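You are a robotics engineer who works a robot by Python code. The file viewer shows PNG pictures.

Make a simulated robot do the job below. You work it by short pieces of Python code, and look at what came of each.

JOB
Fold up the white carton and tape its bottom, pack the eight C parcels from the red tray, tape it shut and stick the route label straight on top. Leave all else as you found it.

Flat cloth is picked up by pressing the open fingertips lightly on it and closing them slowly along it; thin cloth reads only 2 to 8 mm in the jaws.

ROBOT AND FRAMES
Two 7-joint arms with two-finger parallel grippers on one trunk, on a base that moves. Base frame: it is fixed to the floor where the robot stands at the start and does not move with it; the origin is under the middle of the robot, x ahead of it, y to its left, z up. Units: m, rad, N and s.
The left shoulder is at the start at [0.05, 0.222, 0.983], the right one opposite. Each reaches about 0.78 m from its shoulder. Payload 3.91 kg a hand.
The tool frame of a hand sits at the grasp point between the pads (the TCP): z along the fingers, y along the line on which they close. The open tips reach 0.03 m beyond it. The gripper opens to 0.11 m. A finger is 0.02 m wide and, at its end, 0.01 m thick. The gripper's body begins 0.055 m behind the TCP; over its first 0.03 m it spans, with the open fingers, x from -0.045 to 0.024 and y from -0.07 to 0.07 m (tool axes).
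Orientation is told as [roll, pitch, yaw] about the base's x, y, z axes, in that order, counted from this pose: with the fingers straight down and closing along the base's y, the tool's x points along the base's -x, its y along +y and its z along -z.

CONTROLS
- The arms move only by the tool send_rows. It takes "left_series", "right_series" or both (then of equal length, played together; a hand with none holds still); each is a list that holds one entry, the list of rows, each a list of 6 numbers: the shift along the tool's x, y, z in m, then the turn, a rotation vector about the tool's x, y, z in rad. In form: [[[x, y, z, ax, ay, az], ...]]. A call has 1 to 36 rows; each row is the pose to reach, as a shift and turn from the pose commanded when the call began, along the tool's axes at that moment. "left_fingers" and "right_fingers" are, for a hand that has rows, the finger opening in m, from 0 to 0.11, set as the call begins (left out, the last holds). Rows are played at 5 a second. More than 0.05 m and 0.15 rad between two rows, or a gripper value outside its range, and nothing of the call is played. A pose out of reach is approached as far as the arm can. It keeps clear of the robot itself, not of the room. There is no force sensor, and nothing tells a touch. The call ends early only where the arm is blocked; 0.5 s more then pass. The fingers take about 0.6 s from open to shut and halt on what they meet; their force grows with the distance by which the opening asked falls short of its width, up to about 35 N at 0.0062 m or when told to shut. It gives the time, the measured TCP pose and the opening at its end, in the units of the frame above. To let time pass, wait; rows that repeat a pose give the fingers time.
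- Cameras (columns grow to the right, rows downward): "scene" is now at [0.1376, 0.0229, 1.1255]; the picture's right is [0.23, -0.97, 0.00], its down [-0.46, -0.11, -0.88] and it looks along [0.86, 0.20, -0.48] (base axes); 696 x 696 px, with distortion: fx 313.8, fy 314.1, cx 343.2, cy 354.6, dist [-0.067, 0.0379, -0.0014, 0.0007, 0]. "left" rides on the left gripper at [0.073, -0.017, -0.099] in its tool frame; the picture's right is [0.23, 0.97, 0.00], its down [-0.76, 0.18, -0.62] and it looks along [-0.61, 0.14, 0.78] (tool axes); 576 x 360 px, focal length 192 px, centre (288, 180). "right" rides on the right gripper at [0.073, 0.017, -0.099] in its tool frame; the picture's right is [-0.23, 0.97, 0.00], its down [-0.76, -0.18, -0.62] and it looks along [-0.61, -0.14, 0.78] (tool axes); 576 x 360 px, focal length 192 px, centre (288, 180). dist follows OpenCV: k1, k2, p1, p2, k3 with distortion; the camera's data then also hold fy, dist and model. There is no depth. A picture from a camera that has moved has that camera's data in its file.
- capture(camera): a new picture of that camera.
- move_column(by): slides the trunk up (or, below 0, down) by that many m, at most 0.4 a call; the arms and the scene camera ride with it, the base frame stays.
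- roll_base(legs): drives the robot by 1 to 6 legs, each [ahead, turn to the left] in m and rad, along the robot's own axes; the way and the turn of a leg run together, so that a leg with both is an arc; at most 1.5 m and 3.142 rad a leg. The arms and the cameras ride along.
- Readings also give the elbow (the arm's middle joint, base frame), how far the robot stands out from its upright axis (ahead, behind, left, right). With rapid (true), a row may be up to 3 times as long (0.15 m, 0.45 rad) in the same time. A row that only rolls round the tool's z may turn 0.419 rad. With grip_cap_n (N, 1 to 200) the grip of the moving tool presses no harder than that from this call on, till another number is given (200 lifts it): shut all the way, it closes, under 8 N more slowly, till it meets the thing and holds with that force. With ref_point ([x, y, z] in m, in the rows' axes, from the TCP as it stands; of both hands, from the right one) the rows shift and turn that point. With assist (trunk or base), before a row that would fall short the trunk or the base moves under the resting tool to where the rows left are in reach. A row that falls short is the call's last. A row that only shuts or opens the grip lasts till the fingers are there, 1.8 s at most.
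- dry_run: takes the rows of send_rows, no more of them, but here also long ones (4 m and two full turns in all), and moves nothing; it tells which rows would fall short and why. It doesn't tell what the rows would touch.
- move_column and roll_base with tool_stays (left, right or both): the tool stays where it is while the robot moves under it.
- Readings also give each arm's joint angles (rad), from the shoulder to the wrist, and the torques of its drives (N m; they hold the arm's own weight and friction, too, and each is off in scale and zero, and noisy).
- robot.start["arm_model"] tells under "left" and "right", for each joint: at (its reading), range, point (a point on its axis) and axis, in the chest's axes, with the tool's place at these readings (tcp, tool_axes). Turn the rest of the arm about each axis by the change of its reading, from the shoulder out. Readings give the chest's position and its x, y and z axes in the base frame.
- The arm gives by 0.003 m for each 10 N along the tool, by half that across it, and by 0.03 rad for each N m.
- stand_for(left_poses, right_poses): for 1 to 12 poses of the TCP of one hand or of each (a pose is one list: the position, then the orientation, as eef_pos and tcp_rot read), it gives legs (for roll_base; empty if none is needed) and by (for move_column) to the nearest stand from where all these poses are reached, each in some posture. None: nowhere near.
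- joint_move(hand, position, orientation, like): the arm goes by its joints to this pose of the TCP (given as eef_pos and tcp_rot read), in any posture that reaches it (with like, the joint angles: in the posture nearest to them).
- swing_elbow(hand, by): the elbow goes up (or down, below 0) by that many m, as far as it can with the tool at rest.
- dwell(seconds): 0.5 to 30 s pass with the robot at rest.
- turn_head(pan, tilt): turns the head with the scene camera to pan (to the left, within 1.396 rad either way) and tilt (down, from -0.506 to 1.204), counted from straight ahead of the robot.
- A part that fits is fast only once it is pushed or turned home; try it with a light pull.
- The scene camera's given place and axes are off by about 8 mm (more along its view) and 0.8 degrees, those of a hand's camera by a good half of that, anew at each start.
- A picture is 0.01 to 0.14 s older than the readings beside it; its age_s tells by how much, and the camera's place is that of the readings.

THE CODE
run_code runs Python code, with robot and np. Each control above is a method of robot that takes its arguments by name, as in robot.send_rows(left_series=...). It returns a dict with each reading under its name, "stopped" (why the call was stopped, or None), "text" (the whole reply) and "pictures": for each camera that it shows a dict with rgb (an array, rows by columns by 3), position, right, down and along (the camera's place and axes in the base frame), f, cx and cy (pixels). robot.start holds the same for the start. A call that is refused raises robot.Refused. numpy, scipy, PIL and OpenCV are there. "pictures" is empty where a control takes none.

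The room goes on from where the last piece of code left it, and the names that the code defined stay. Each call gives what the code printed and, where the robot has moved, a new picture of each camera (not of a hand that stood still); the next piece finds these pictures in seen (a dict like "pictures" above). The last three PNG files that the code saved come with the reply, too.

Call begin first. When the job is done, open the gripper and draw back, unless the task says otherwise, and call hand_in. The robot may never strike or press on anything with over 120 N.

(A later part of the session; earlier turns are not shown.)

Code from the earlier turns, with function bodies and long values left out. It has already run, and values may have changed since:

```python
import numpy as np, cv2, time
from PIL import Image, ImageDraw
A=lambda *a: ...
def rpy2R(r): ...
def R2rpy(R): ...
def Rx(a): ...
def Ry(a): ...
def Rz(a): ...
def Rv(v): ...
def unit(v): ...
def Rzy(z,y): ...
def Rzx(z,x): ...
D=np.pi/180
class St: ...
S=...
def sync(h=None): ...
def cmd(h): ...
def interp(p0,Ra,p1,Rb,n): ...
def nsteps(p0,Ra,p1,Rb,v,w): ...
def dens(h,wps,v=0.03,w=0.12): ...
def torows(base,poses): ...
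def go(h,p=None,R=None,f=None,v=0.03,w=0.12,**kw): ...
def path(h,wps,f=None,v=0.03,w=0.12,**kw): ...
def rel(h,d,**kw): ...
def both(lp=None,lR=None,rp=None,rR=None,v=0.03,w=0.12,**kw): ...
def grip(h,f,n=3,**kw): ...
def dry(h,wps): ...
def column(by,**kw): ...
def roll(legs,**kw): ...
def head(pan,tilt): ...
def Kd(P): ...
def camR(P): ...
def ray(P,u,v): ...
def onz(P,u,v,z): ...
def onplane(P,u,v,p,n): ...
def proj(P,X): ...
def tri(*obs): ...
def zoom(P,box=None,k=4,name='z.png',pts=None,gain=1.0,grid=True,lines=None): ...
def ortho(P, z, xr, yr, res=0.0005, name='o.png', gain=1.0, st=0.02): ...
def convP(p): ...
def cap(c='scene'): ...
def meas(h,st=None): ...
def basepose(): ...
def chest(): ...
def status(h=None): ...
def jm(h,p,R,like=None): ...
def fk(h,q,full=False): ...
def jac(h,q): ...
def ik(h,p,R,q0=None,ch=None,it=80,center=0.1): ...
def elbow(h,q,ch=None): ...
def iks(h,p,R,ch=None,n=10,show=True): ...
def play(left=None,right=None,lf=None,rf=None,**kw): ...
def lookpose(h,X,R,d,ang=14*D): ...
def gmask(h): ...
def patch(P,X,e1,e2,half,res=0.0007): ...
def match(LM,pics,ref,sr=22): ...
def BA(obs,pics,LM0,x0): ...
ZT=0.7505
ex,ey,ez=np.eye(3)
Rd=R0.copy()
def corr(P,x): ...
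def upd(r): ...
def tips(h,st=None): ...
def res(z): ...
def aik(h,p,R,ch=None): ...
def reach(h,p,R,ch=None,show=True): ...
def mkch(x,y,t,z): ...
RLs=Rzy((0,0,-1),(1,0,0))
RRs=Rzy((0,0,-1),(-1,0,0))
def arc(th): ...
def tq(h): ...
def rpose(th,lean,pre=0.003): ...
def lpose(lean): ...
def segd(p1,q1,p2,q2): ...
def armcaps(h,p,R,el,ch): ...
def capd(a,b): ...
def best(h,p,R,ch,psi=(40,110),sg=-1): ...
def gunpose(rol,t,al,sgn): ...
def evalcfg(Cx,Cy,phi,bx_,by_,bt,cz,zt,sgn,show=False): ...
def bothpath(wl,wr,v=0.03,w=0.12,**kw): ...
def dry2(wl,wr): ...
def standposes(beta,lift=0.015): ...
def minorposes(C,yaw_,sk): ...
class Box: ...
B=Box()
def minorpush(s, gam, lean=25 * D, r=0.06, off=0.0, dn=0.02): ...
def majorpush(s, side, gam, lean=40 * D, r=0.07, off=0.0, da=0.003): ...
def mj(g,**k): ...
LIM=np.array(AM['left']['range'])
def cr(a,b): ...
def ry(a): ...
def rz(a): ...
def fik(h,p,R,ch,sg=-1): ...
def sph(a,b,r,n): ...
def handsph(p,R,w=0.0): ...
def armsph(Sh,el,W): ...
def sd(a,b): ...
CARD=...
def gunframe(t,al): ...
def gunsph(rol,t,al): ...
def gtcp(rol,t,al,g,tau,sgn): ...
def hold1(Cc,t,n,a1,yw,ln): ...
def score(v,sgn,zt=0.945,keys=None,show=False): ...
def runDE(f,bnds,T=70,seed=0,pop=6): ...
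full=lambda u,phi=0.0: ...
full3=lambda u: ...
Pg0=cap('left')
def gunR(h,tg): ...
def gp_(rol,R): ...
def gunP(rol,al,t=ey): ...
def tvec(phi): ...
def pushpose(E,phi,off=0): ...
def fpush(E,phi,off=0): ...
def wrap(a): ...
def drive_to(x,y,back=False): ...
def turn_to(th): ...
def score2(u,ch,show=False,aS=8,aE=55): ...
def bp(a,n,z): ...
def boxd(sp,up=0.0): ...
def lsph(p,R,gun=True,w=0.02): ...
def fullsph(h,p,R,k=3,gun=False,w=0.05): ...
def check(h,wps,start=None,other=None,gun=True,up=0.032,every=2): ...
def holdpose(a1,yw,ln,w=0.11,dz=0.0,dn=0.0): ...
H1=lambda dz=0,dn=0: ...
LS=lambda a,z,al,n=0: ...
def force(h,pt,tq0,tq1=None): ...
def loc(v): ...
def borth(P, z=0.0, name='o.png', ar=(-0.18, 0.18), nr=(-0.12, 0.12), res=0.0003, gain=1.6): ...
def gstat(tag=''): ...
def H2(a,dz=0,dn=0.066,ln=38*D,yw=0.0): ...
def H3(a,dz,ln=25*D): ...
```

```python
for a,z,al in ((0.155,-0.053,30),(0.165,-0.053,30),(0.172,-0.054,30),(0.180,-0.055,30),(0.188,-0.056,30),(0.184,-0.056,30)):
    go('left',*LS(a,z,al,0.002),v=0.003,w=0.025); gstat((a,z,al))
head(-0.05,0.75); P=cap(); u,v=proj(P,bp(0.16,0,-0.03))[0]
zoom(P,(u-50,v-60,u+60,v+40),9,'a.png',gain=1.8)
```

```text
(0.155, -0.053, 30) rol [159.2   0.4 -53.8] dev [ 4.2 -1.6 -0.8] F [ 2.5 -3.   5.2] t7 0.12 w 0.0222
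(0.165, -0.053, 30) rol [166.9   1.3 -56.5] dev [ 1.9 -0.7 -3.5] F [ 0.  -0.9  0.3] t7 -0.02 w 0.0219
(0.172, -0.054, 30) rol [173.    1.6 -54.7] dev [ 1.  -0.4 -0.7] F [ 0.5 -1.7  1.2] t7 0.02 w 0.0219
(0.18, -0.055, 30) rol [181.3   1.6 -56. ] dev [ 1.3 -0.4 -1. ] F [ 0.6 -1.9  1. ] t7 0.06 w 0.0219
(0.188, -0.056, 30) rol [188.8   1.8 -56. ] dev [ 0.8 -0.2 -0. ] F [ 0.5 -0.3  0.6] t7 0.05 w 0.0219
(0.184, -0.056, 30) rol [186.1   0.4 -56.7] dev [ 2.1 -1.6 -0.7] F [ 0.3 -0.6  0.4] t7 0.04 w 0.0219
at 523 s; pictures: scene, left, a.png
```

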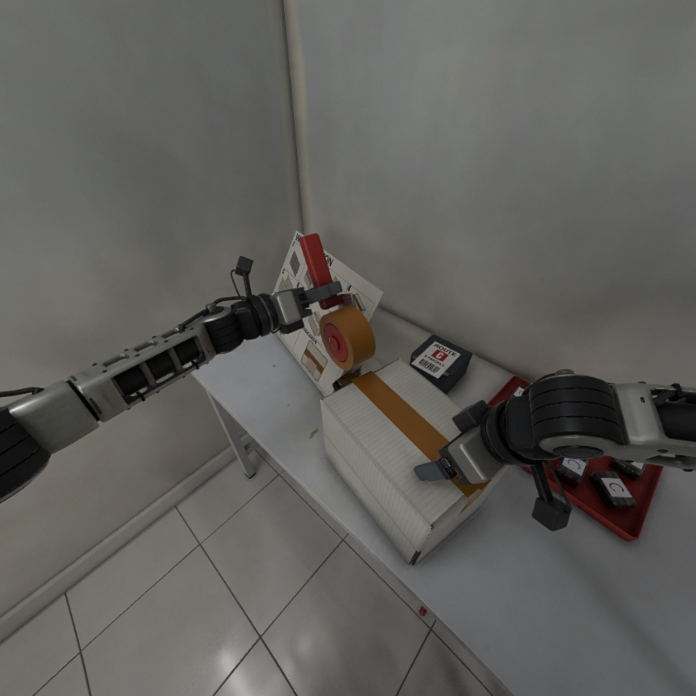

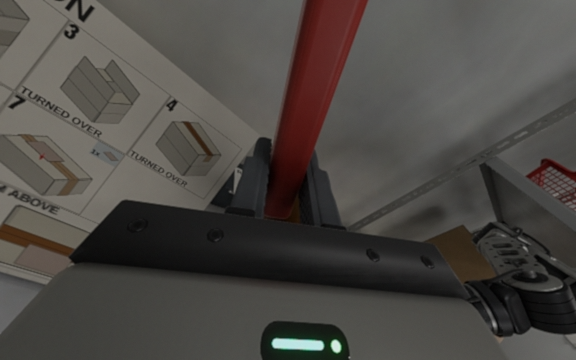

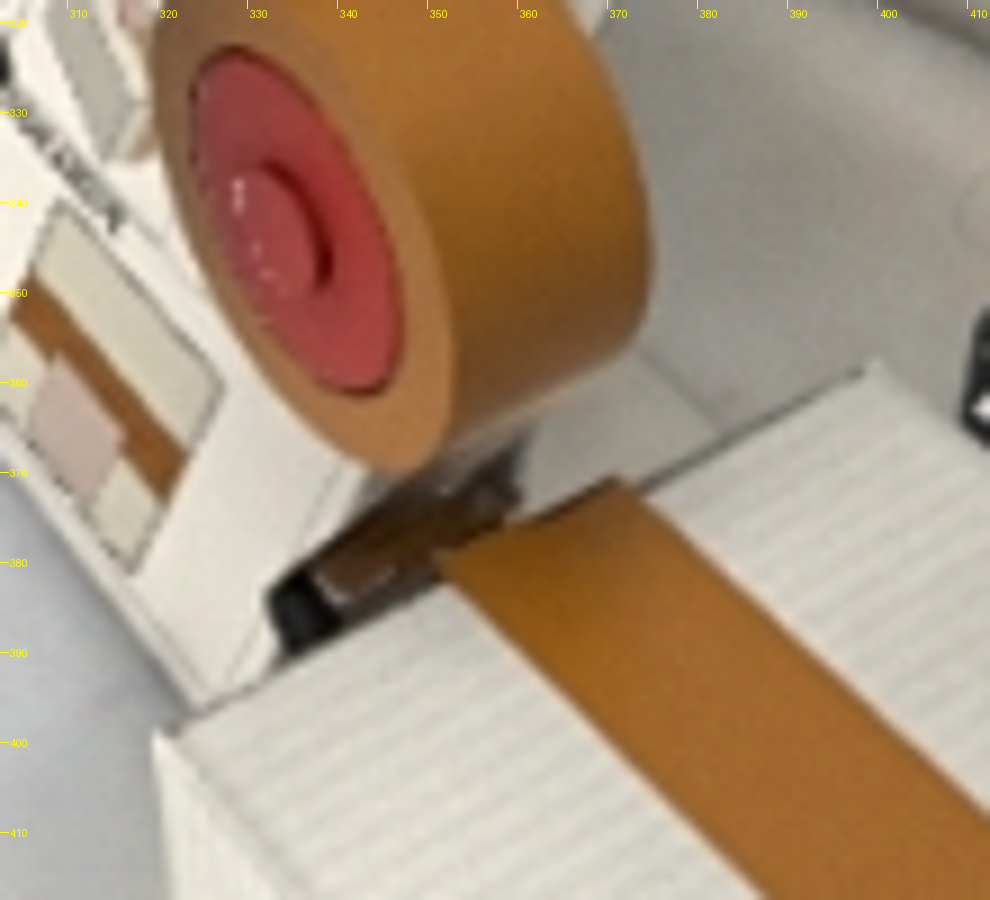

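```python
go('left',*LS(0.20,-0.03,30,0.0),v=0.004); gstat()
P=cap(); u,v=proj(P,bp(0.17,0,-0.02))[0]
zoom(P,(u-50,v-60,u+60,v+40),9,'a.png',gain=1.8)
```

```text
rol [200.5  -0.6 -31.7] dev [ 0.5 -0.6 -1.7] F [ 0.   0.5 -0.1] t7 0.02 w 0.0219
at 525 s; pictures: scene, left, a.png
```

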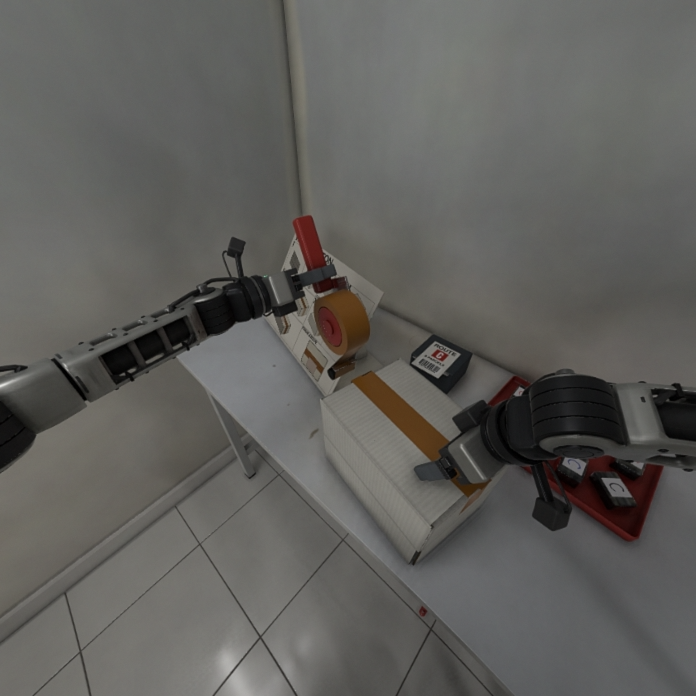

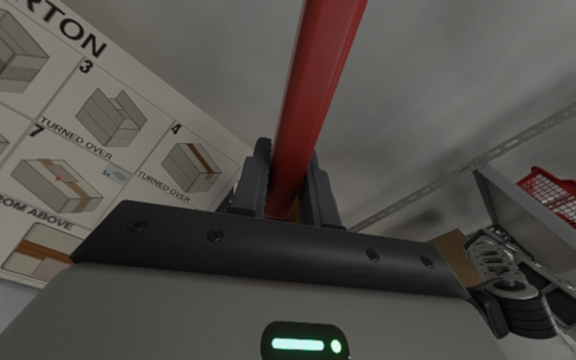

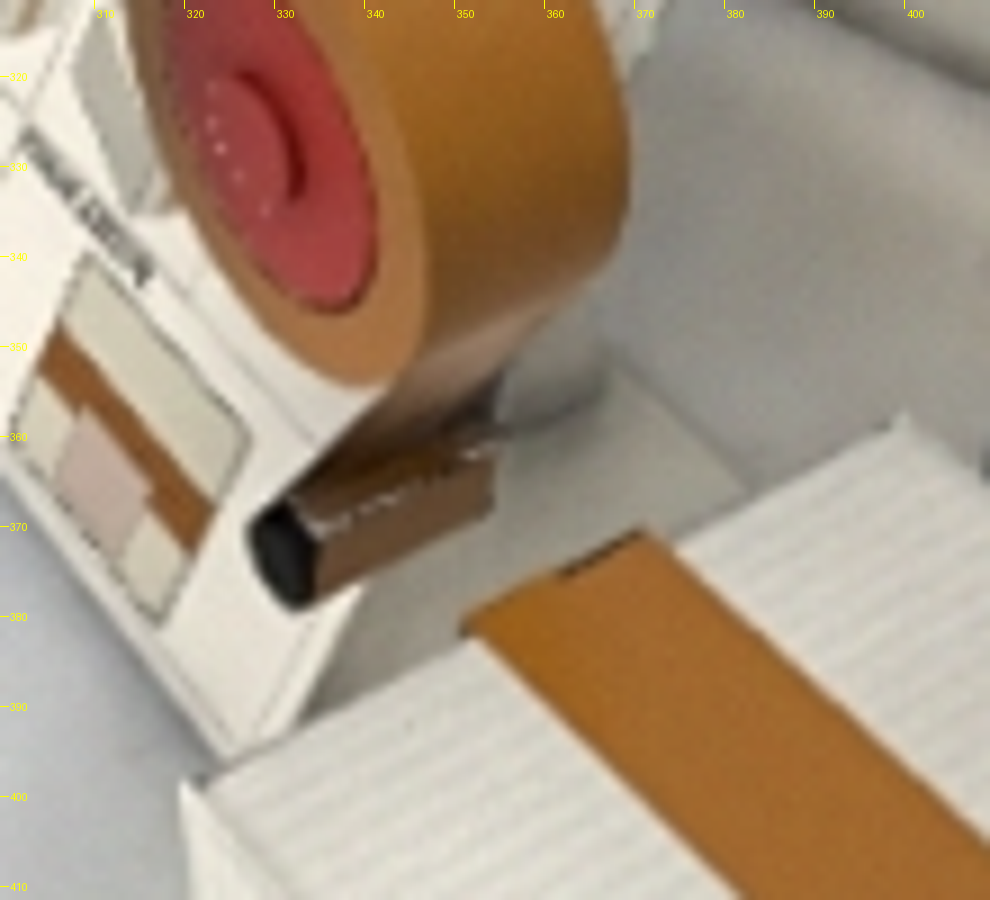

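```python
go('right',*H3(-0.07,0.02),v=0.005)
path('right',[H3(-0.07,0.07),(A(0.76,-0.20,1.10),Rz(45*D)@Rd)],v=0.03)
wp=[LS(0.21,0.04,30,-0.02),gunP((0.56,0.12,1.02),35,Rz(0.5)@ey),gunP((0.46,0.14,1.03),35,Rz(0.8)@ey)]
check('left',wp,up=0)
if 'every' in dry('left',wp)['text']: path('left',wp,v=0.025)
head(-0.35,0.85); P=cap(); status(); u,v=proj(P,B.c)[0]; zoom(P,(u-120,v-80,u+120,v+140),4.5,'a.png',gain=1.5)
```

```text
left 15 min margin,other,box,card,post [-0.069  0.177  0.061  0.06   0.656] at [0 0 0 0 0]
left hand would fall short: row 3 (row 3: joint 4 at its end (1 is at the shoulder); short by 0.033 m and 0.087 rad; the last pose is in reach with the trunk moved by -0.15 m; with assist the robot looks for a place from which the rows are in reach)
left p [0.7511 0.1506 1.095 ] z [ 0.98 -0.2  -0.  ] y [-0.18 -0.85  0.5 ] w 0.0219 err mm [-0.1  0.4 -1.8] deg [0.2 0.  0.1] 
   q [1.119, 0.485, -1.281, 1.194, -0.155, 0.344, -1.304] elb [0.284 0.134 1.127] tq [16.73, -0.26, 8.53, 3.09, 0.94, 0.46, 0.3]
right p [ 0.759  -0.1989  1.0999] z [-0. -0. -1.] y [-0.71  0.71  0.  ] w 0.09 err mm [-1.   1.1 -0.1] deg [-0.2  0.2  0.1] 
   q [1.51, 0.986, -1.326, 2.014, 1.628, -1.763, 1.038] elb [ 0.811 -0.48   1.237] tq [13.81, 0.28, 3.76, -0.25, -0.03, 0.09, 0.04]
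t 530.5 base [ 0.3175 -0.3202  0.793 ] chest z 1.242
at 530 s; pictures: scene, right, a.png
```

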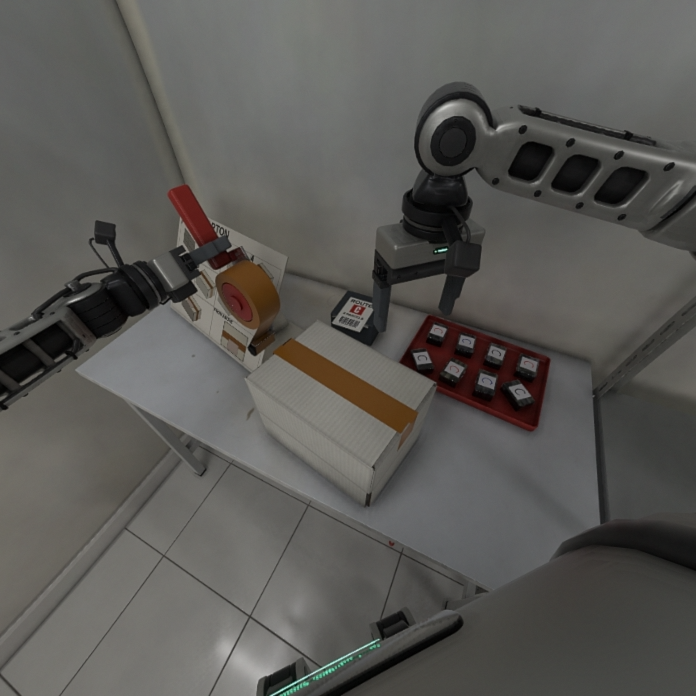

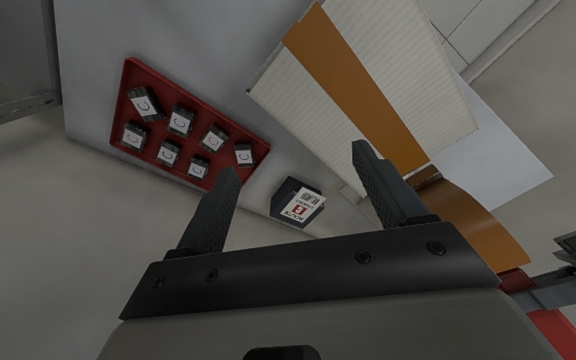

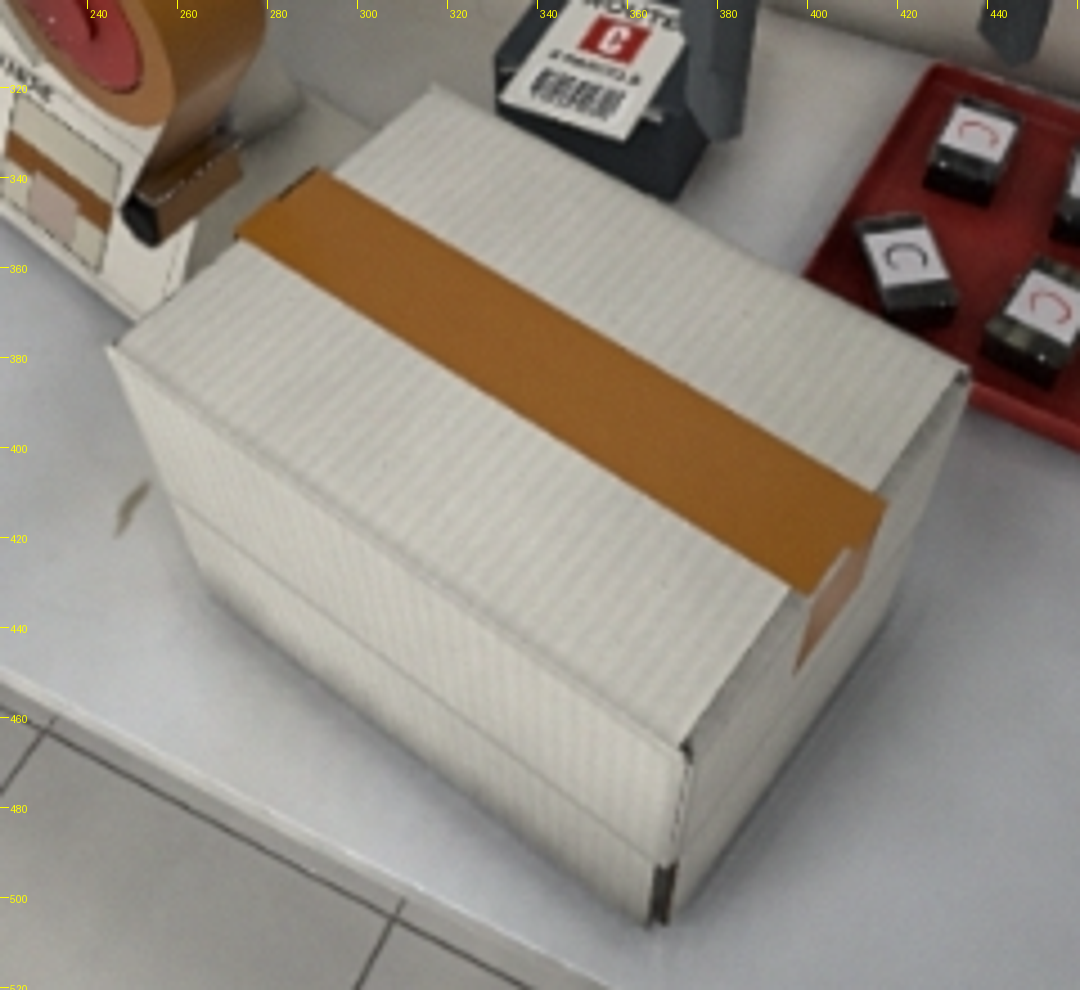

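```python
wp=[LS(0.21,0.04,30,-0.02),gunP((0.60,0.12,1.0),35,Rz(0.5)@ey)]
if 'every' in dry('left',wp)['text']: path('left',wp,v=0.025)
status('left')
drive_to(0.19,-0.11); turn_to(0.0); head(0.2,0.75); status()
gp=A(0.6725,0.3300,0.7849)
wp=[gunP((0.68,0.10,1.0),60),((0.60,0.20,1.10),Rz(-110*D)@RRs),((0.60,0.26,1.08),Rz(-50*D)@RRs),((0.64,0.30,1.0),RRs),(gp+ez*0.03,RRs)]
dry('left',wp)
```

```text
every row is in reach
left p [0.555  0.1927 1.172 ] z [ 0.88  0.48 -0.01] y [ 0.4  -0.72  0.57] w 0.0219 err mm [ 0.9  1.2 -3.1] deg [-0.1  0.3  0. ] 
   q [0.962, 1.112, -1.127, 2.185, -0.204, -0.714, -1.051] elb [0.104 0.146 1.164] tq [11.09, 2.17, 8.56, 2.12, -0.92, 0.14, 0.28]
t 533.1 base [ 0.3175 -0.3202  0.793 ] chest z 1.242
at [ 0.2016 -0.1032  2.085 ]
at [ 0.2    -0.1075 -0.005 ]
left p [0.7293 0.0855 1.1722] z [ 0.96 -0.3   0.  ] y [-0.24 -0.78  0.57] w 0.0219 err mm [-0.  -0.3 -0.1] deg [-0.1  0.   0.1] 
   q [0.953, 1.107, -1.124, 2.182, -0.222, -0.712, -1.042] elb [0.377 0.376 1.161] tq [10.62, 2.36, 8.55, 2.35, -0.84, 0.18, 0.33]
right p [ 0.5933 -0.3351  1.1001] z [-0.01 -0.   -1.  ] y [ 0.01  1.   -0.  ] w 0.09 err mm [-0.  -0.1  0.1] deg [0. 0. 0.] 
   q [1.51, 0.986, -1.323, 2.012, 1.628, -1.765, 1.038] elb [ 0.432 -0.567  1.233] tq [13.62, 0.34, 3.72, -0.24, -0.03, 0.09, 0.05]
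t 545.6 base [ 0.2    -0.1075 -0.005 ] chest z 1.2403
left hand would fall short: row 5 (row 5: joint 1 at its end (1 is at the shoulder); short by 0.089 m and 0.0 rad; another posture of the arm reaches the last pose; with assist the robot looks for a place from which the rows are in reach)
at 546 s; pictures: scene, right, left
```

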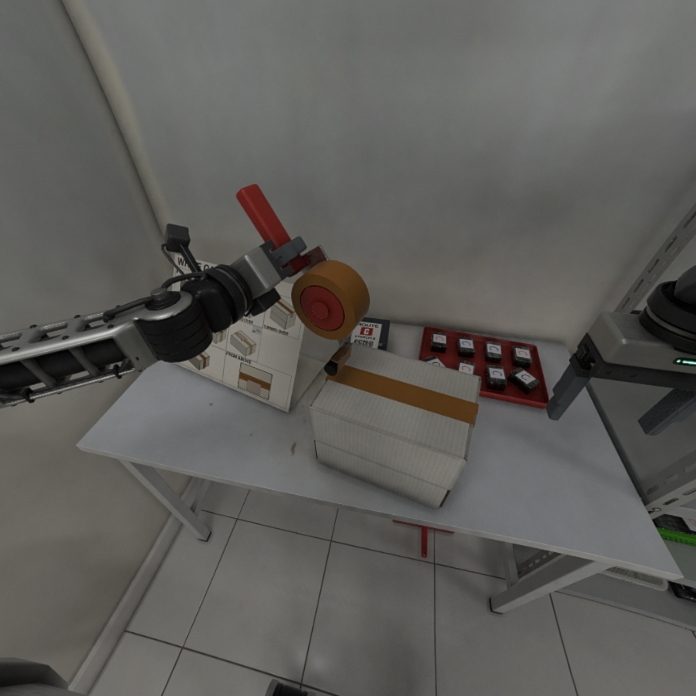

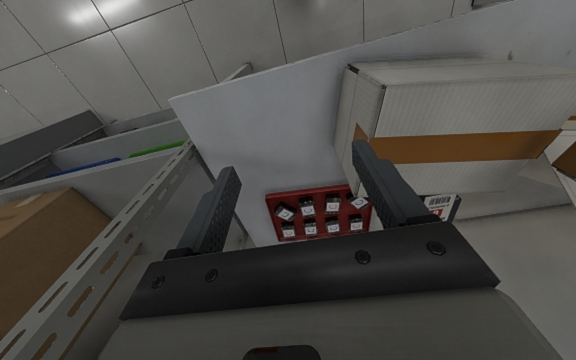

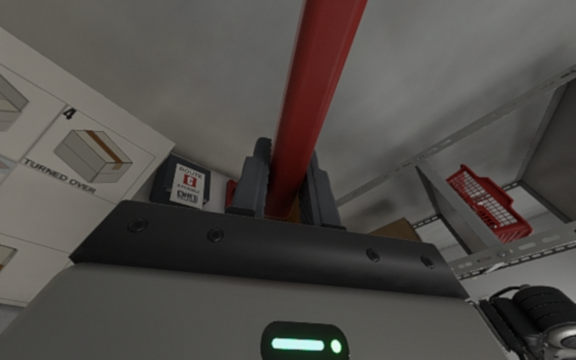

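```python
for wp in ([gunP((0.70,0.12,0.98),70),((0.61,0.25,1.02),Rz(-110*D)@RRs),((0.60,0.28,0.97),Rz(-50*D)@RRs),((0.64,0.31,0.92),RRs),(gp+ez*0.03,RRs)],
           [gunP((0.70,0.14,0.92),70),((0.60,0.30,0.95),Rz(-110*D)@RRs),((0.58,0.30,0.92),Rz(-50*D)@RRs),((0.64,0.31,0.88),RRs),(gp+ez*0.03,RRs)]):
    check('left',wp,up=0)
    if 'every' in dry('left',wp)['text']: break
else: wp=None
if wp:
    path('left',wp,v=0.03,w=0.1); status('left'); P=cap('left')
    Image.fromarray(np.clip(np.hstack([Pg0['rgb'][:240,170:410],P['rgb'][:240,170:410]])*1.8,0,255).astype('uint8')).resize((960,480),Image.BICUBIC).save('a.png')
```

```text
left 47 min margin,other,box,card,post [0.272 0.261 0.032 0.047 0.604] at [14  0  1 28  0]
every row is in reach
left p [0.6721 0.3262 0.8145] z [ 0. -0. -1.] y [-1. -0. -0.] w 0.0219 err mm [-0.4 -3.8 -0.4] deg [-0.1 -0.2  0.1] 
   q [0.599, 0.771, -0.606, 1.054, 0.941, -1.391, 1.587] elb [0.389 0.314 1.065] tq [11.91, 7.42, 5.76, 3.19, -0.04, -0.08, 0.07]
t 557.6 base [ 0.2    -0.1075 -0.005 ] chest z 1.2401
at 558 s; pictures: scene, left, a.png
```

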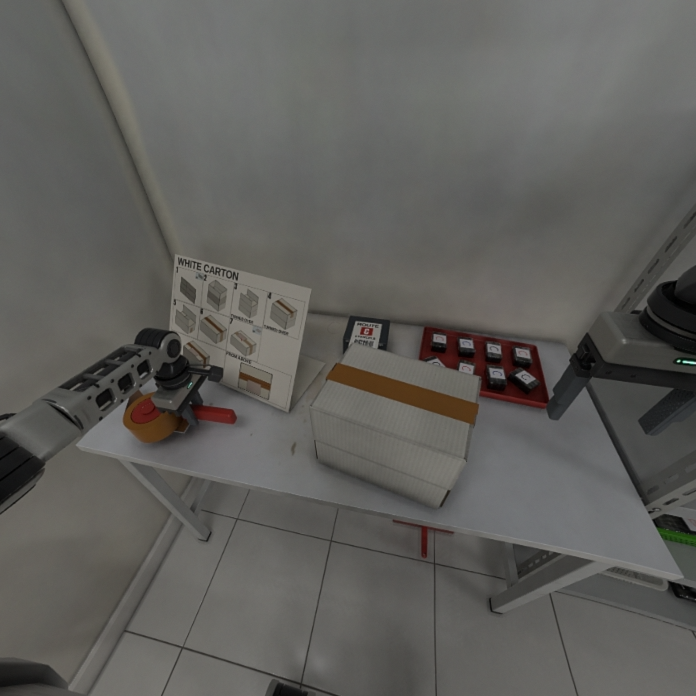

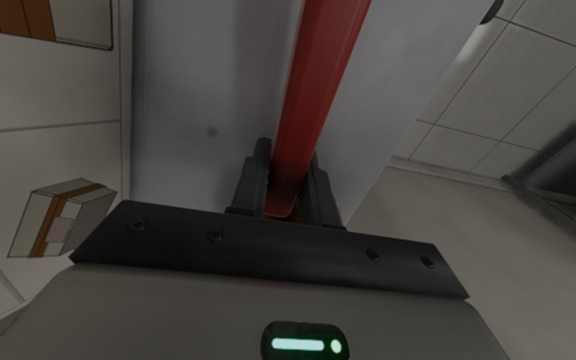

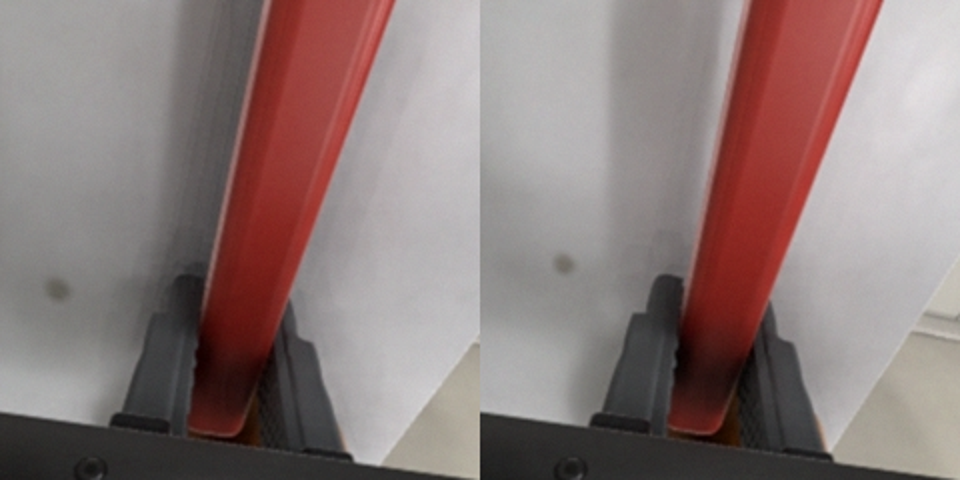

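```python
go('left',gp+A(0,0.001,0.0005),RRs,v=0.005); status('left')
grip('left',0.055,n=4); rel('left',(0,0,0.09),v=0.02)
Rk=Rzx(-np.cos(50*D)*ez-np.sin(50*D)*B.t,B.t-ez)
pk=lookpose('left',bp(0.135,0,-0.04),Rk,0.19,ang=25*D); print(pk)
wp=[((0.62,0.24,0.97),Rz(-10*D)@Rd),(pk,Rk)]
check('left',wp,gun=False,up=0)
if 'every' in dry('left',wp)['text']:
    path('left',wp,f=0.11); P=cap('left'); zoom(P,(130,0,450,220),4,'a.png',gain=2.0)
```

```text
left p [0.6736 0.3291 0.7872] z [ 0.01  0.03 -1.  ] y [-1.   -0.   -0.01] w 0.022 err mm [ 1.1 -1.9  1.8] deg [ 1.6 -0.3  0.1] 
   q [0.6, 0.721, -0.627, 0.955, 0.894, -1.318, 1.562] elb [0.396 0.301 1.059] tq [10.52, 5.0, 4.06, 2.51, 0.65, -0.08, -0.01]
t 559.2 base [ 0.2    -0.1075 -0.005 ] chest z 1.2401
[0.7406 0.0766 0.9462]
left 30 min margin,other,box,card,post [0.358 0.367 0.037 0.002 0.672] at [14 29 29 29 29]
left hand would fall short: row 2 (row 2: joint 6 at its end (1 is at the shoulder); short by 0.073 m and 1.623 rad; another posture of the arm reaches the last pose; with assist the robot looks for a place from which the rows are in reach)
at 562 s; pictures: scene, left
```

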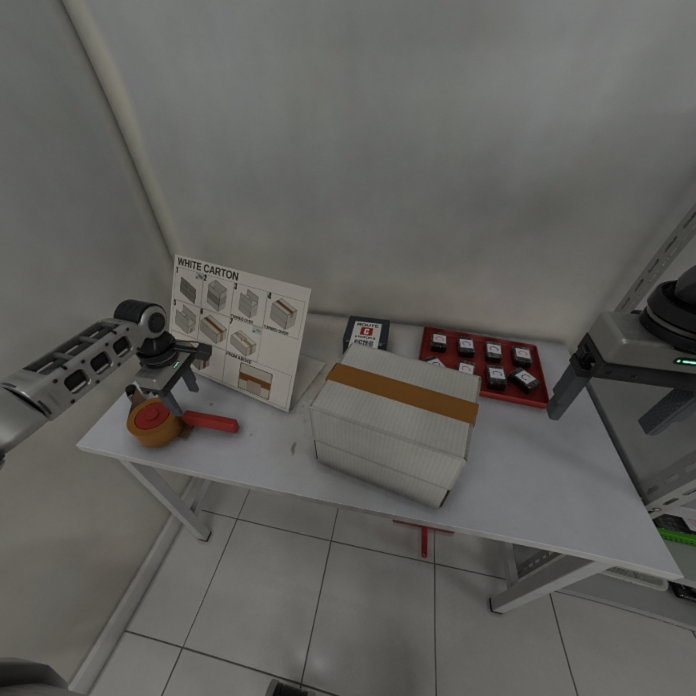

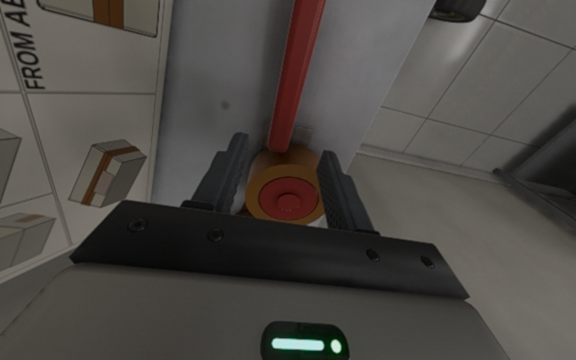

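```python
status()
import inspect
P=cap('scene')
from PIL import Image
Image.fromarray(P['rgb']).save('s.png')
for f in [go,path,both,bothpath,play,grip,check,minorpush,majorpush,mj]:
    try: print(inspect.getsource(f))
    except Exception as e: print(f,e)
```

```text
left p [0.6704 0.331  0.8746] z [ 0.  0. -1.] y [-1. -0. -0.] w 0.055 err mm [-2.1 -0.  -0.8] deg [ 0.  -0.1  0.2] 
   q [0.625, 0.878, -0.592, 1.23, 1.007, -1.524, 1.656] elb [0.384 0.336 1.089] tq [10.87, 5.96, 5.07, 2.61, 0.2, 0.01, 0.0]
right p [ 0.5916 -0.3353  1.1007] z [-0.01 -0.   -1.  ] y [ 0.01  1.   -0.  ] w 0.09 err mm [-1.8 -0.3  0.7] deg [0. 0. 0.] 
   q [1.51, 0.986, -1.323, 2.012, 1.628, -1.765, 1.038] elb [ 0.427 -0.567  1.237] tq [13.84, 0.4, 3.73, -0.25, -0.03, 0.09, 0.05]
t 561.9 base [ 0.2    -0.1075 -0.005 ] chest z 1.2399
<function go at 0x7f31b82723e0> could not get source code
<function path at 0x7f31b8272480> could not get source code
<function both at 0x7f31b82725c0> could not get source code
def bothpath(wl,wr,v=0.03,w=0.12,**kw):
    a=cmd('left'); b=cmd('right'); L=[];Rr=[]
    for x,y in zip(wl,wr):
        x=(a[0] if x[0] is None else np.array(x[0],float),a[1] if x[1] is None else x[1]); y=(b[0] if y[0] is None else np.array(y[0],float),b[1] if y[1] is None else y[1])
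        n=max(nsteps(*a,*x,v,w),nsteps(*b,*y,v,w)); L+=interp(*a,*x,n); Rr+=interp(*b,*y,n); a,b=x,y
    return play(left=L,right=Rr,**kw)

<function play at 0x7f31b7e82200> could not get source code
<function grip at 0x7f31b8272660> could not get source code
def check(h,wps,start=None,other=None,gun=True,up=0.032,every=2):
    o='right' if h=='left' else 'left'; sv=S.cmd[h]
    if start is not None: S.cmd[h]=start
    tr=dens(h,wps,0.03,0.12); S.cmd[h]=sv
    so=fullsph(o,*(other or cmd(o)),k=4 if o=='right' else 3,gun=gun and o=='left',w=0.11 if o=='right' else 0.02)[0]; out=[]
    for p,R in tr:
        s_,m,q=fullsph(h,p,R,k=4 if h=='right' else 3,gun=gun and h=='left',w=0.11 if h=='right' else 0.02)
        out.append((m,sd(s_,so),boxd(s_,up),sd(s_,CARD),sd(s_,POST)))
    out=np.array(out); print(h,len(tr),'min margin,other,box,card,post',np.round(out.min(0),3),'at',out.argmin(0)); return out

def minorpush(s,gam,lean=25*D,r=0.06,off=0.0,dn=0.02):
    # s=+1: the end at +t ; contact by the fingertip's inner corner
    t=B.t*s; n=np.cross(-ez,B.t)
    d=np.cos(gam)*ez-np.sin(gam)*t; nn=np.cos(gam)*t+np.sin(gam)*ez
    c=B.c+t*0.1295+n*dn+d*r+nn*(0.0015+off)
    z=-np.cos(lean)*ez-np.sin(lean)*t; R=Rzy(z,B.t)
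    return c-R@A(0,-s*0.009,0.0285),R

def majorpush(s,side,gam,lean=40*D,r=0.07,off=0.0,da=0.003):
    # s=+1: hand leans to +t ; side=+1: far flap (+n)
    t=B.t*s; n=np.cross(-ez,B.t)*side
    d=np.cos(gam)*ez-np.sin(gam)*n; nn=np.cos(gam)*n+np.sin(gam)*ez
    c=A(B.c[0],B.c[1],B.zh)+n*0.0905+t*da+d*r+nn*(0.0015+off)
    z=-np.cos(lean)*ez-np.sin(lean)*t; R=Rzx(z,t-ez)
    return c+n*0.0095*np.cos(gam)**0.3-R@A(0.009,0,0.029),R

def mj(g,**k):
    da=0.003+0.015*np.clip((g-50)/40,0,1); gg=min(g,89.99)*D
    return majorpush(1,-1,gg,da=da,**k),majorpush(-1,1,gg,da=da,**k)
at 562 s; pictures: s.png
```

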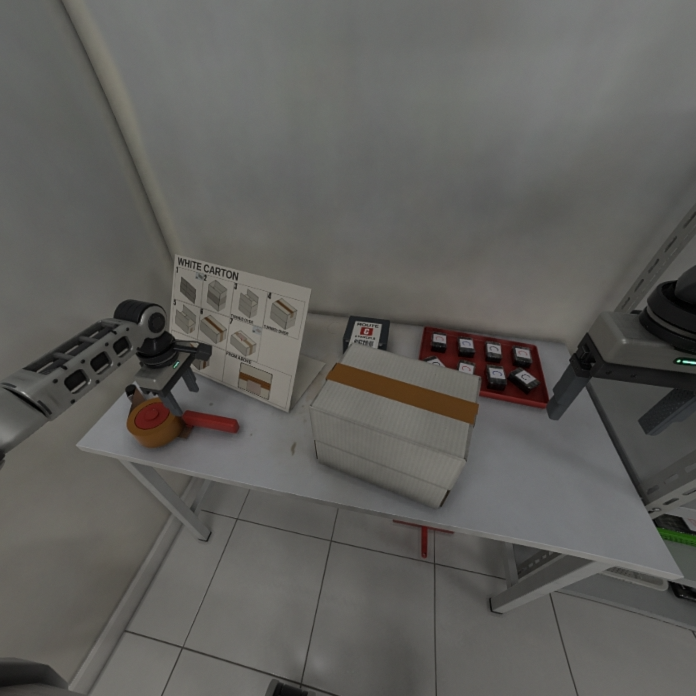

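```python
print(LIM.T); print(S.last['text'][-900:])
print(B.c,B.phi,B.zh)
def endpose(s,C,phi,rho,tau,sq=0.0,u0=0.0,L2=0.1305):
    """s=+1 left end. C: point on the roll axis (box centre line). rho: 0 = open end down, 180 = up (via -n for rho>0). tau: lean toward open end"""
    t=tvec(phi); n=A(t[1],-t[0],0); e=s*t; r=rho*D; u=-np.cos(r)*ez-np.sin(r)*n; ta=tau*D
    z=-e*np.cos(ta)-u*np.sin(ta); R=Rzx(z,u); k=0.009*np.clip(tau/2,-1,1)
    return np.array(C,float)+e*(L2-sq)+u*(u0+k)-R@A(k,0,0.0295),R
def flipkeys(C0,phi0,Cm,phim,C1,phi1,sg=1,t0=-30,t1=30):
    K=[(C0,phi0,0,t0),(C0+A(0,0,0.04),phi0,0,t0),(Cm,phim,0,t0*0.5)]
    for r in range(30,181,30): K.append((Cm,phim,sg*r,np.interp(r,[0,45,135,180],[t0*0.5,0,0,t1*0.5])))
    K+=[(C1+A(0,0,0.05),phi1,sg*180,t1),(C1,phi1,sg*180,t1)]
    return K
C0=A(0.702,-0.1145,0.945-0.06); Cm=A(0.63,-0.115,0.99); C1=A(0.70,-0.115,ZT+0.06)
for sg in(1,-1):
  for ch in [mkch(0.2,-0.1075,0,1.24),mkch(0.2,-0.1075,0,1.12)]:
    print('sg',sg,ch[0])
    for k in flipkeys(C0,0.206,Cm,0,C1,0.1,sg):
        o=[]
        for h,s in(('left',1),('right',-1)):
            p,R=endpose(s,*k)
            for b in(-1,1):
                q,m,el,Sh=fik(h,p,R,ch,b); j=np.argmax(m); o.append('%5.2f q567 %s'%(m[j],np.round(q[j,4:],1)))
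        print(k[2],' | '.join(o))
```

```text
[[-1.1519 -0.4014 -2.5656  0.0349 -2.8623 -2.0071 -3.002 ]
 [ 2.9671  2.5656  2.5656  2.5133  2.8623  2.0071  3.002 ]]
time_s: 561.9
left_eef_pos: [0.4673, 0.5836, 0.8746]
left_tcp_rot: [-0.002, 0.0, 2.011]
left_width: 0.055
left_joint angles: [0.625, 0.878, -0.592, 1.23, 1.007, -1.524, 1.656]
left_joint torques: [10.87, 5.96, 5.07, 2.61, 0.2, 0.01, 0.0]
left_elbow: [0.2052, 0.4669, 1.0892]
right_eef_pos: [0.6779, -0.0534, 1.1007]
right_tcp_rot: [-0.001, 0.006, 0.424]
right_width: 0.09
right_joint angles: [1.51, 0.986, -1.323, 2.012, 1.628, -1.765, 1.038]
right_joint torques: [13.84, 0.4, 3.73, -0.25, -0.03, 0.09, 0.05]
right_elbow: [0.6272, -0.3327, 1.237]
left joints allow a turn about the tool's z of: [4.712, -2.443]
trunk travel left (down, up): [-0.483, 0.0]
robot x, y, heading: [0.2267, -0.0128, 0.432]
stands out: [0.524, 0.293, 0.514, 0.526]
chest position: [0.2263, -0.0113, 1.2399]
chest axes: [[0.9076, 0.4199, -0.0001], [-0.4199, 0.9076, 0.0], [0.0001, 0.0001, 1.0]]
head pan, tilt: [0.201, 0.75]
[ 0.702  -0.1145  0.945 ] 0.206 0.9475
sg 1 [ 0.2    -0.1075  1.24  ]
0  0.10 q567 [ 1.5 -1.7 -1.9] |  0.10 q567 [-1.7  1.7  1.2] |  0.98 q567 [ 1.9 -1.  -1.4] |  1.08 q567 [-1.   0.9  1.7]
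0  0.34 q567 [ 1.8 -1.6 -1.7] |  0.34 q567 [-1.4  1.6  1.4] |  0.95 q567 [ 1.8 -1.1 -1.2] |  0.97 q567 [-1.1  0.9  1.8]
0  0.69 q567 [ 2.2 -1.2 -1.4] |  0.94 q567 [-0.4  1.   1.4] |  0.68 q567 [ 2.2 -1.3 -1.5] |  0.96 q567 [-0.5  1.   1.4]
30  0.58 q567 [ 2.2 -1.4 -1. ] |  0.88 q567 [-0.3  1.1  1.7] |  0.54 q567 [ 2.2 -1.5 -1. ] |  0.84 q567 [-0.3  1.2  1.7]
60  0.62 q567 [ 2.2 -1.4 -0.5] |  0.84 q567 [-0.2  1.1  2.2] |  0.57 q567 [ 2.2 -1.4 -0.5] |  0.86 q567 [0.1 1.2 2. ]
90  0.62 q567 [ 2.2 -1.4 -0. ] |  0.51 q567 [0.1 1.1 2.5] |  0.57 q567 [ 2.2 -1.4 -0. ] |  0.50 q567 [0.1 1.2 2.5]
120  0.62 q567 [ 2.2 -1.4  0.5] |  0.47 q567 [-1.1  1.5 -2.5] |  0.57 q567 [ 2.2 -1.4  0.5] |  0.43 q567 [-1.1  1.6 -2.5]
150  0.68 q567 [ 2.1 -1.3  1.1] |  0.82 q567 [-0.8  1.2 -2.1] |  0.63 q567 [ 2.1 -1.4  1.1] |  0.77 q567 [-0.8  1.2 -2.1]
180  0.69 q567 [ 2.2 -1.2  1.7] |  0.94 q567 [-0.4  1.  -1.8] |  0.68 q567 [ 2.2 -1.3  1.7] |  0.96 q567 [-0.5  1.  -1.8]
180  0.39 q567 [ 1.5 -1.6  1.4] |  0.39 q567 [-1.6  1.6 -1.8] |  0.83 q567 [ 1.9 -1.2  1.6] |  0.83 q567 [-1.2  1.2 -1.6]
180 -0.02 q567 [ 1.5 -1.5  1.2] | -0.02 q567 [-1.6  1.5 -2. ] |  0.62 q567 [ 1.7 -1.3  1.4] |  0.62 q567 [-1.4  1.3 -1.7]
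sg 1 [ 0.2    -0.1075  1.12  ]
0  0.55 q567 [ 2.3 -1.5 -1.6] |  0.59 q567 [-0.6  1.4  1.4] |  0.82 q567 [ 1.9 -1.1 -1. ] |  0.82 q567 [-1.3  1.1  2.1]
0  0.54 q567 [ 2.3 -1.5 -1.5] |  0.65 q567 [-0.3  1.3  1.4] |  0.77 q567 [ 1.9 -1.1 -0.9] |  0.77 q567 [-1.3  1.1  2.2]
0  0.64 q567 [ 2.  -1.4 -1. ] |  0.75 q567 [-0.9  1.2  2. ] |  0.60 q567 [ 2.1 -1.4 -1.1] |  0.77 q567 [-0.6  1.1  1.8]
30  0.64 q567 [ 2.2 -1.4 -0.7] |  0.85 q567 [-0.5  1.1  2.1] |  0.61 q567 [ 2.2 -1.4 -0.7] |  0.87 q567 [-0.2  1.1  1.9]
60  0.60 q567 [ 2.3 -1.3 -0.2] |  0.65 q567 [0.2 1.  2.1] |  0.58 q567 [ 2.3 -1.3 -0.2] |  0.66 q567 [0.2 1.1 2.2]
90  0.60 q567 [ 2.3 -1.3  0.3] |  0.34 q567 [0.2 1.  2.7] |  0.58 q567 [ 2.3 -1.3  0.3] |  0.32 q567 [0.2 1.1 2.7]
120  0.60 q567 [ 2.3 -1.3  0.8] |  0.71 q567 [-0.9  1.3 -2.3] |  0.58 q567 [ 2.3 -1.3  0.8] |  0.67 q567 [-0.9  1.3 -2.3]
150  0.69 q567 [ 2.2 -1.3  1.5] |  0.76 q567 [-0.7  1.1 -1.8] |  0.67 q567 [ 2.2 -1.3  1.4] |  0.78 q567 [-0.7  1.2 -1.8]
180  0.64 q567 [ 2.  -1.4  2.1] |  0.75 q567 [-0.9  1.2 -1.2] |  0.60 q567 [ 2.1 -1.4  2.1] |  0.77 q567 [-0.6  1.1 -1.3]
180  0.61 q567 [ 2.2 -1.3  1.6] |  0.80 q567 [-0.6  1.2 -1.6] |  0.80 q567 [ 1.9 -1.2  1.9] |  1.02 q567 [-0.7  0.9 -1.5]
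180  0.63 q567 [ 2.2 -1.3  1.5] |  0.67 q567 [-0.9  1.3 -1.6] |  0.83 q567 [ 1.9 -1.2  1.8] |  1.04 q567 [-0.7  0.9 -1.6]
sg -1 [ 0.2    -0.1075  1.24  ]
0  0.10 q567 [ 1.5 -1.7 -1.9] |  0.10 q567 [-1.7  1.7  1.2] |  0.98 q567 [ 1.9 -1.  -1.4] |  1.08 q567 [-1.   0.9  1.7]
0  0.34 q567 [ 1.8 -1.6 -1.7] |  0.34 q567 [-1.4  1.6  1.4] |  0.95 q567 [ 1.8 -1.1 -1.2] |  0.97 q567 [-1.1  0.9  1.8]
0  0.69 q567 [ 2.2 -1.2 -1.4] |  0.94 q567 [-0.4  1.   1.4] |  0.68 q567 [ 2.2 -1.3 -1.5] |  0.96 q567 [-0.5  1.   1.4]
-30  0.68 q567 [ 2.1 -1.3 -2. ] |  1.00 q567 [-0.2  1.   0.6] |  0.63 q567 [ 2.1 -1.4 -2. ] |  0.95 q567 [-0.3  1.1  0.7]
-60  0.47 q567 [ 2.  -1.5 -2.5] |  0.89 q567 [-0.2  1.1  0.1] |  0.43 q567 [ 2.  -1.6 -2.5] |  0.86 q567 [ 0.1  1.2 -0.1]
-90  0.14 q567 [ 2.7 -1.2  2.9] |  0.89 q567 [-0.2  1.1 -0.5] |  0.14 q567 [ 2.7 -1.2  2.9] |  0.86 q567 [ 0.1  1.2 -0.6]
-120  0.42 q567 [ 2.4 -1.3  2.5] |  0.89 q567 [-0.2  1.1 -1. ] |  0.42 q567 [ 2.4 -1.3  2.5] |  0.86 q567 [ 0.1  1.2 -1.2]
-150  0.58 q567 [ 2.2 -1.4  2.1] |  0.88 q567 [-0.3  1.1 -1.4] |  0.54 q567 [ 2.2 -1.5  2.1] |  0.84 q567 [-0.3  1.2 -1.4]
-180  0.69 q567 [ 2.2 -1.2  1.7] |  0.94 q567 [-0.4  1.  -1.8] |  0.68 q567 [ 2.2 -1.3  1.7] |  0.96 q567 [-0.5  1.  -1.8]
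-180  0.39 q567 [ 1.5 -1.6  1.4] |  0.39 q567 [-1.6  1.6 -1.8] |  0.83 q567 [ 1.9 -1.2  1.6] |  0.83 q567 [-1.2  1.2 -1.6]
-180 -0.02 q567 [ 1.5 -1.5  1.2] | -0.02 q567 [-1.6  1.5 -2. ] |  0.62 q567 [ 1.7 -1.3  1.4] |  0.62 q567 [-1.4  1.3 -1.7]
sg -1 [ 0.2    -0.1075  1.12  ]
0  0.55 q567 [ 2.3 -1.5 -1.6] |  0.59 q567 [-0.6  1.4  1.4] |  0.82 q567 [ 1.9 -1.1 -1. ] |  0.82 q567 [-1.3  1.1  2.1]
0  0.54 q567 [ 2.3 -1.5 -1.5] |  0.65 q567 [-0.3  1.3  1.4] |  0.77 q567 [ 1.9 -1.1 -0.9] |  0.77 q567 [-1.3  1.1  2.2]
0  0.64 q567 [ 2.  -1.4 -1. ] |  0.75 q567 [-0.9  1.2  2. ] |  0.60 q567 [ 2.1 -1.4 -1.1] |  0.77 q567 [-0.6  1.1  1.8]
-30  0.69 q567 [ 2.2 -1.3 -1.7] |  0.76 q567 [-0.7  1.1  1.3] |  0.67 q567 [ 2.2 -1.3 -1.7] |  0.78 q567 [-0.7  1.2  1.3]
-60  0.60 q567 [ 2.3 -1.3 -2.3] |  0.83 q567 [-0.7  1.2  0.7] |  0.58 q567 [ 2.3 -1.3 -2.3] |  0.85 q567 [-0.4  1.1  0.5]
-90  0.30 q567 [ 2.1 -1.5 -2.7] |  0.83 q567 [-0.7  1.2  0.2] |  0.29 q567 [ 2.1 -1.5 -2.7] |  0.85 q567 [-0.4  1.1 -0. ]
-120  0.21 q567 [ 2.5 -1.2  2.8] |  0.83 q567 [-0.7  1.2 -0.3] |  0.22 q567 [ 2.5 -1.2  2.8] |  0.85 q567 [-0.4  1.1 -0.5]
-150  0.54 q567 [ 2.2 -1.4  2.5] |  0.85 q567 [-0.5  1.1 -1. ] |  0.55 q567 [ 2.2 -1.4  2.5] |  0.87 q567 [-0.2  1.1 -1.2]
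-180  0.64 q567 [ 2.  -1.4  2.1] |  0.75 q567 [-0.9  1.2 -1.2] |  0.60 q567 [ 2.1 -1.4  2.1] |  0.77 q567 [-0.6  1.1 -1.3]
-180  0.61 q567 [ 2.2 -1.3  1.6] |  0.80 q567 [-0.6  1.2 -1.6] |  0.80 q567 [ 1.9 -1.2  1.9] |  1.02 q567 [-0.7  0.9 -1.5]
-180  0.63 q567 [ 2.2 -1.3  1.5] |  0.67 q567 [-0.9  1.3 -1.6] |  0.83 q567 [ 1.9 -1.2  1.8] |  1.04 q567 [-0.7  0.9 -1.6]
at 562 s; pictures: none, as the robot has not moved
```

```python
def boxlines(c,phi,z0,z1):
    t=tvec(phi); n=A(t[1],-t[0],0); q=[A(c[0],c[1],0)+a*0.1305*t+b*0.092*n for a,b in((1,1),(1,-1),(-1,-1),(-1,1),(1,1))]
    return [[p+z*ez for p in q] for z in(z0,z1)]+[[p+z0*ez,p+z1*ez] for p in q[:4]]
pl=endpose(1,C0,0.206,0,-30,sq=-0.02); pr=endpose(-1,C0,0.206,0,-30,sq=-0.03)
print(pl[0],pr[0])
for k in flipkeys(C0,0.206,Cm,0,C1,0.05,1):
    p,R=endpose(1,*k); hs=handsph(p,R,0.08); print(k[2],k[3],'card %.3f'%sd(hs,CARD),'low %.3f'%(hs[:,2]-hs[:,3]).min())
wl=[(A(0.66,0.32,0.96),RRs),(A(0.60,0.25,1.0),Rz(-45*D)@RRs),(A(0.58,0.20,1.02),Rd),(A(0.58,0.16,1.02),Rz(-60*D)@Rd),(A(0.60,0.11,1.0),Rx(-20*D)@RLs)]
print(np.round(RRs,2),np.round(RLs,2),np.round(pl[1],2))
check('left',wl,gun=False); dry('left',wl)
zoom(P,(280,320,520,540),4,'z.png',lines=boxlines(B.c,B.phi,0.84,0.945),gain=1.4)
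```

```text
[0.7389 0.0622 0.901 ] [ 0.663 -0.301  0.901]
0 -30 card -0.007 low 0.855
0 -30 card 0.003 low 0.895
0 -15.0 card 0.123 low 0.921
30 -5.0 card 0.110 low 0.905
60 0.0 card 0.122 low 0.917
90 0.0 card 0.140 low 0.911
120 0.0 card 0.139 low 0.917
150 5.0 card 0.134 low 0.942
180 15.0 card 0.123 low 0.969
180 30 card 0.016 low 0.854
180 30 card 0.002 low 0.804
[[-0. -1.  0.]
 [-1.  0.  0.]
 [-0.  0. -1.]] [[-0.  1.  0.]
 [ 1.  0.  0.]
 [ 0.  0. -1.]] [[ 0.1   0.98 -0.18]
 [ 0.49 -0.2  -0.85]
 [-0.87  0.   -0.5 ]]
left 32 min margin,other,box,card,post [0.254 0.351 0.062 0.121 0.723] at [25 31 31  0 31]
every row is in reach
at 562 s; pictures: scene, z.png
```

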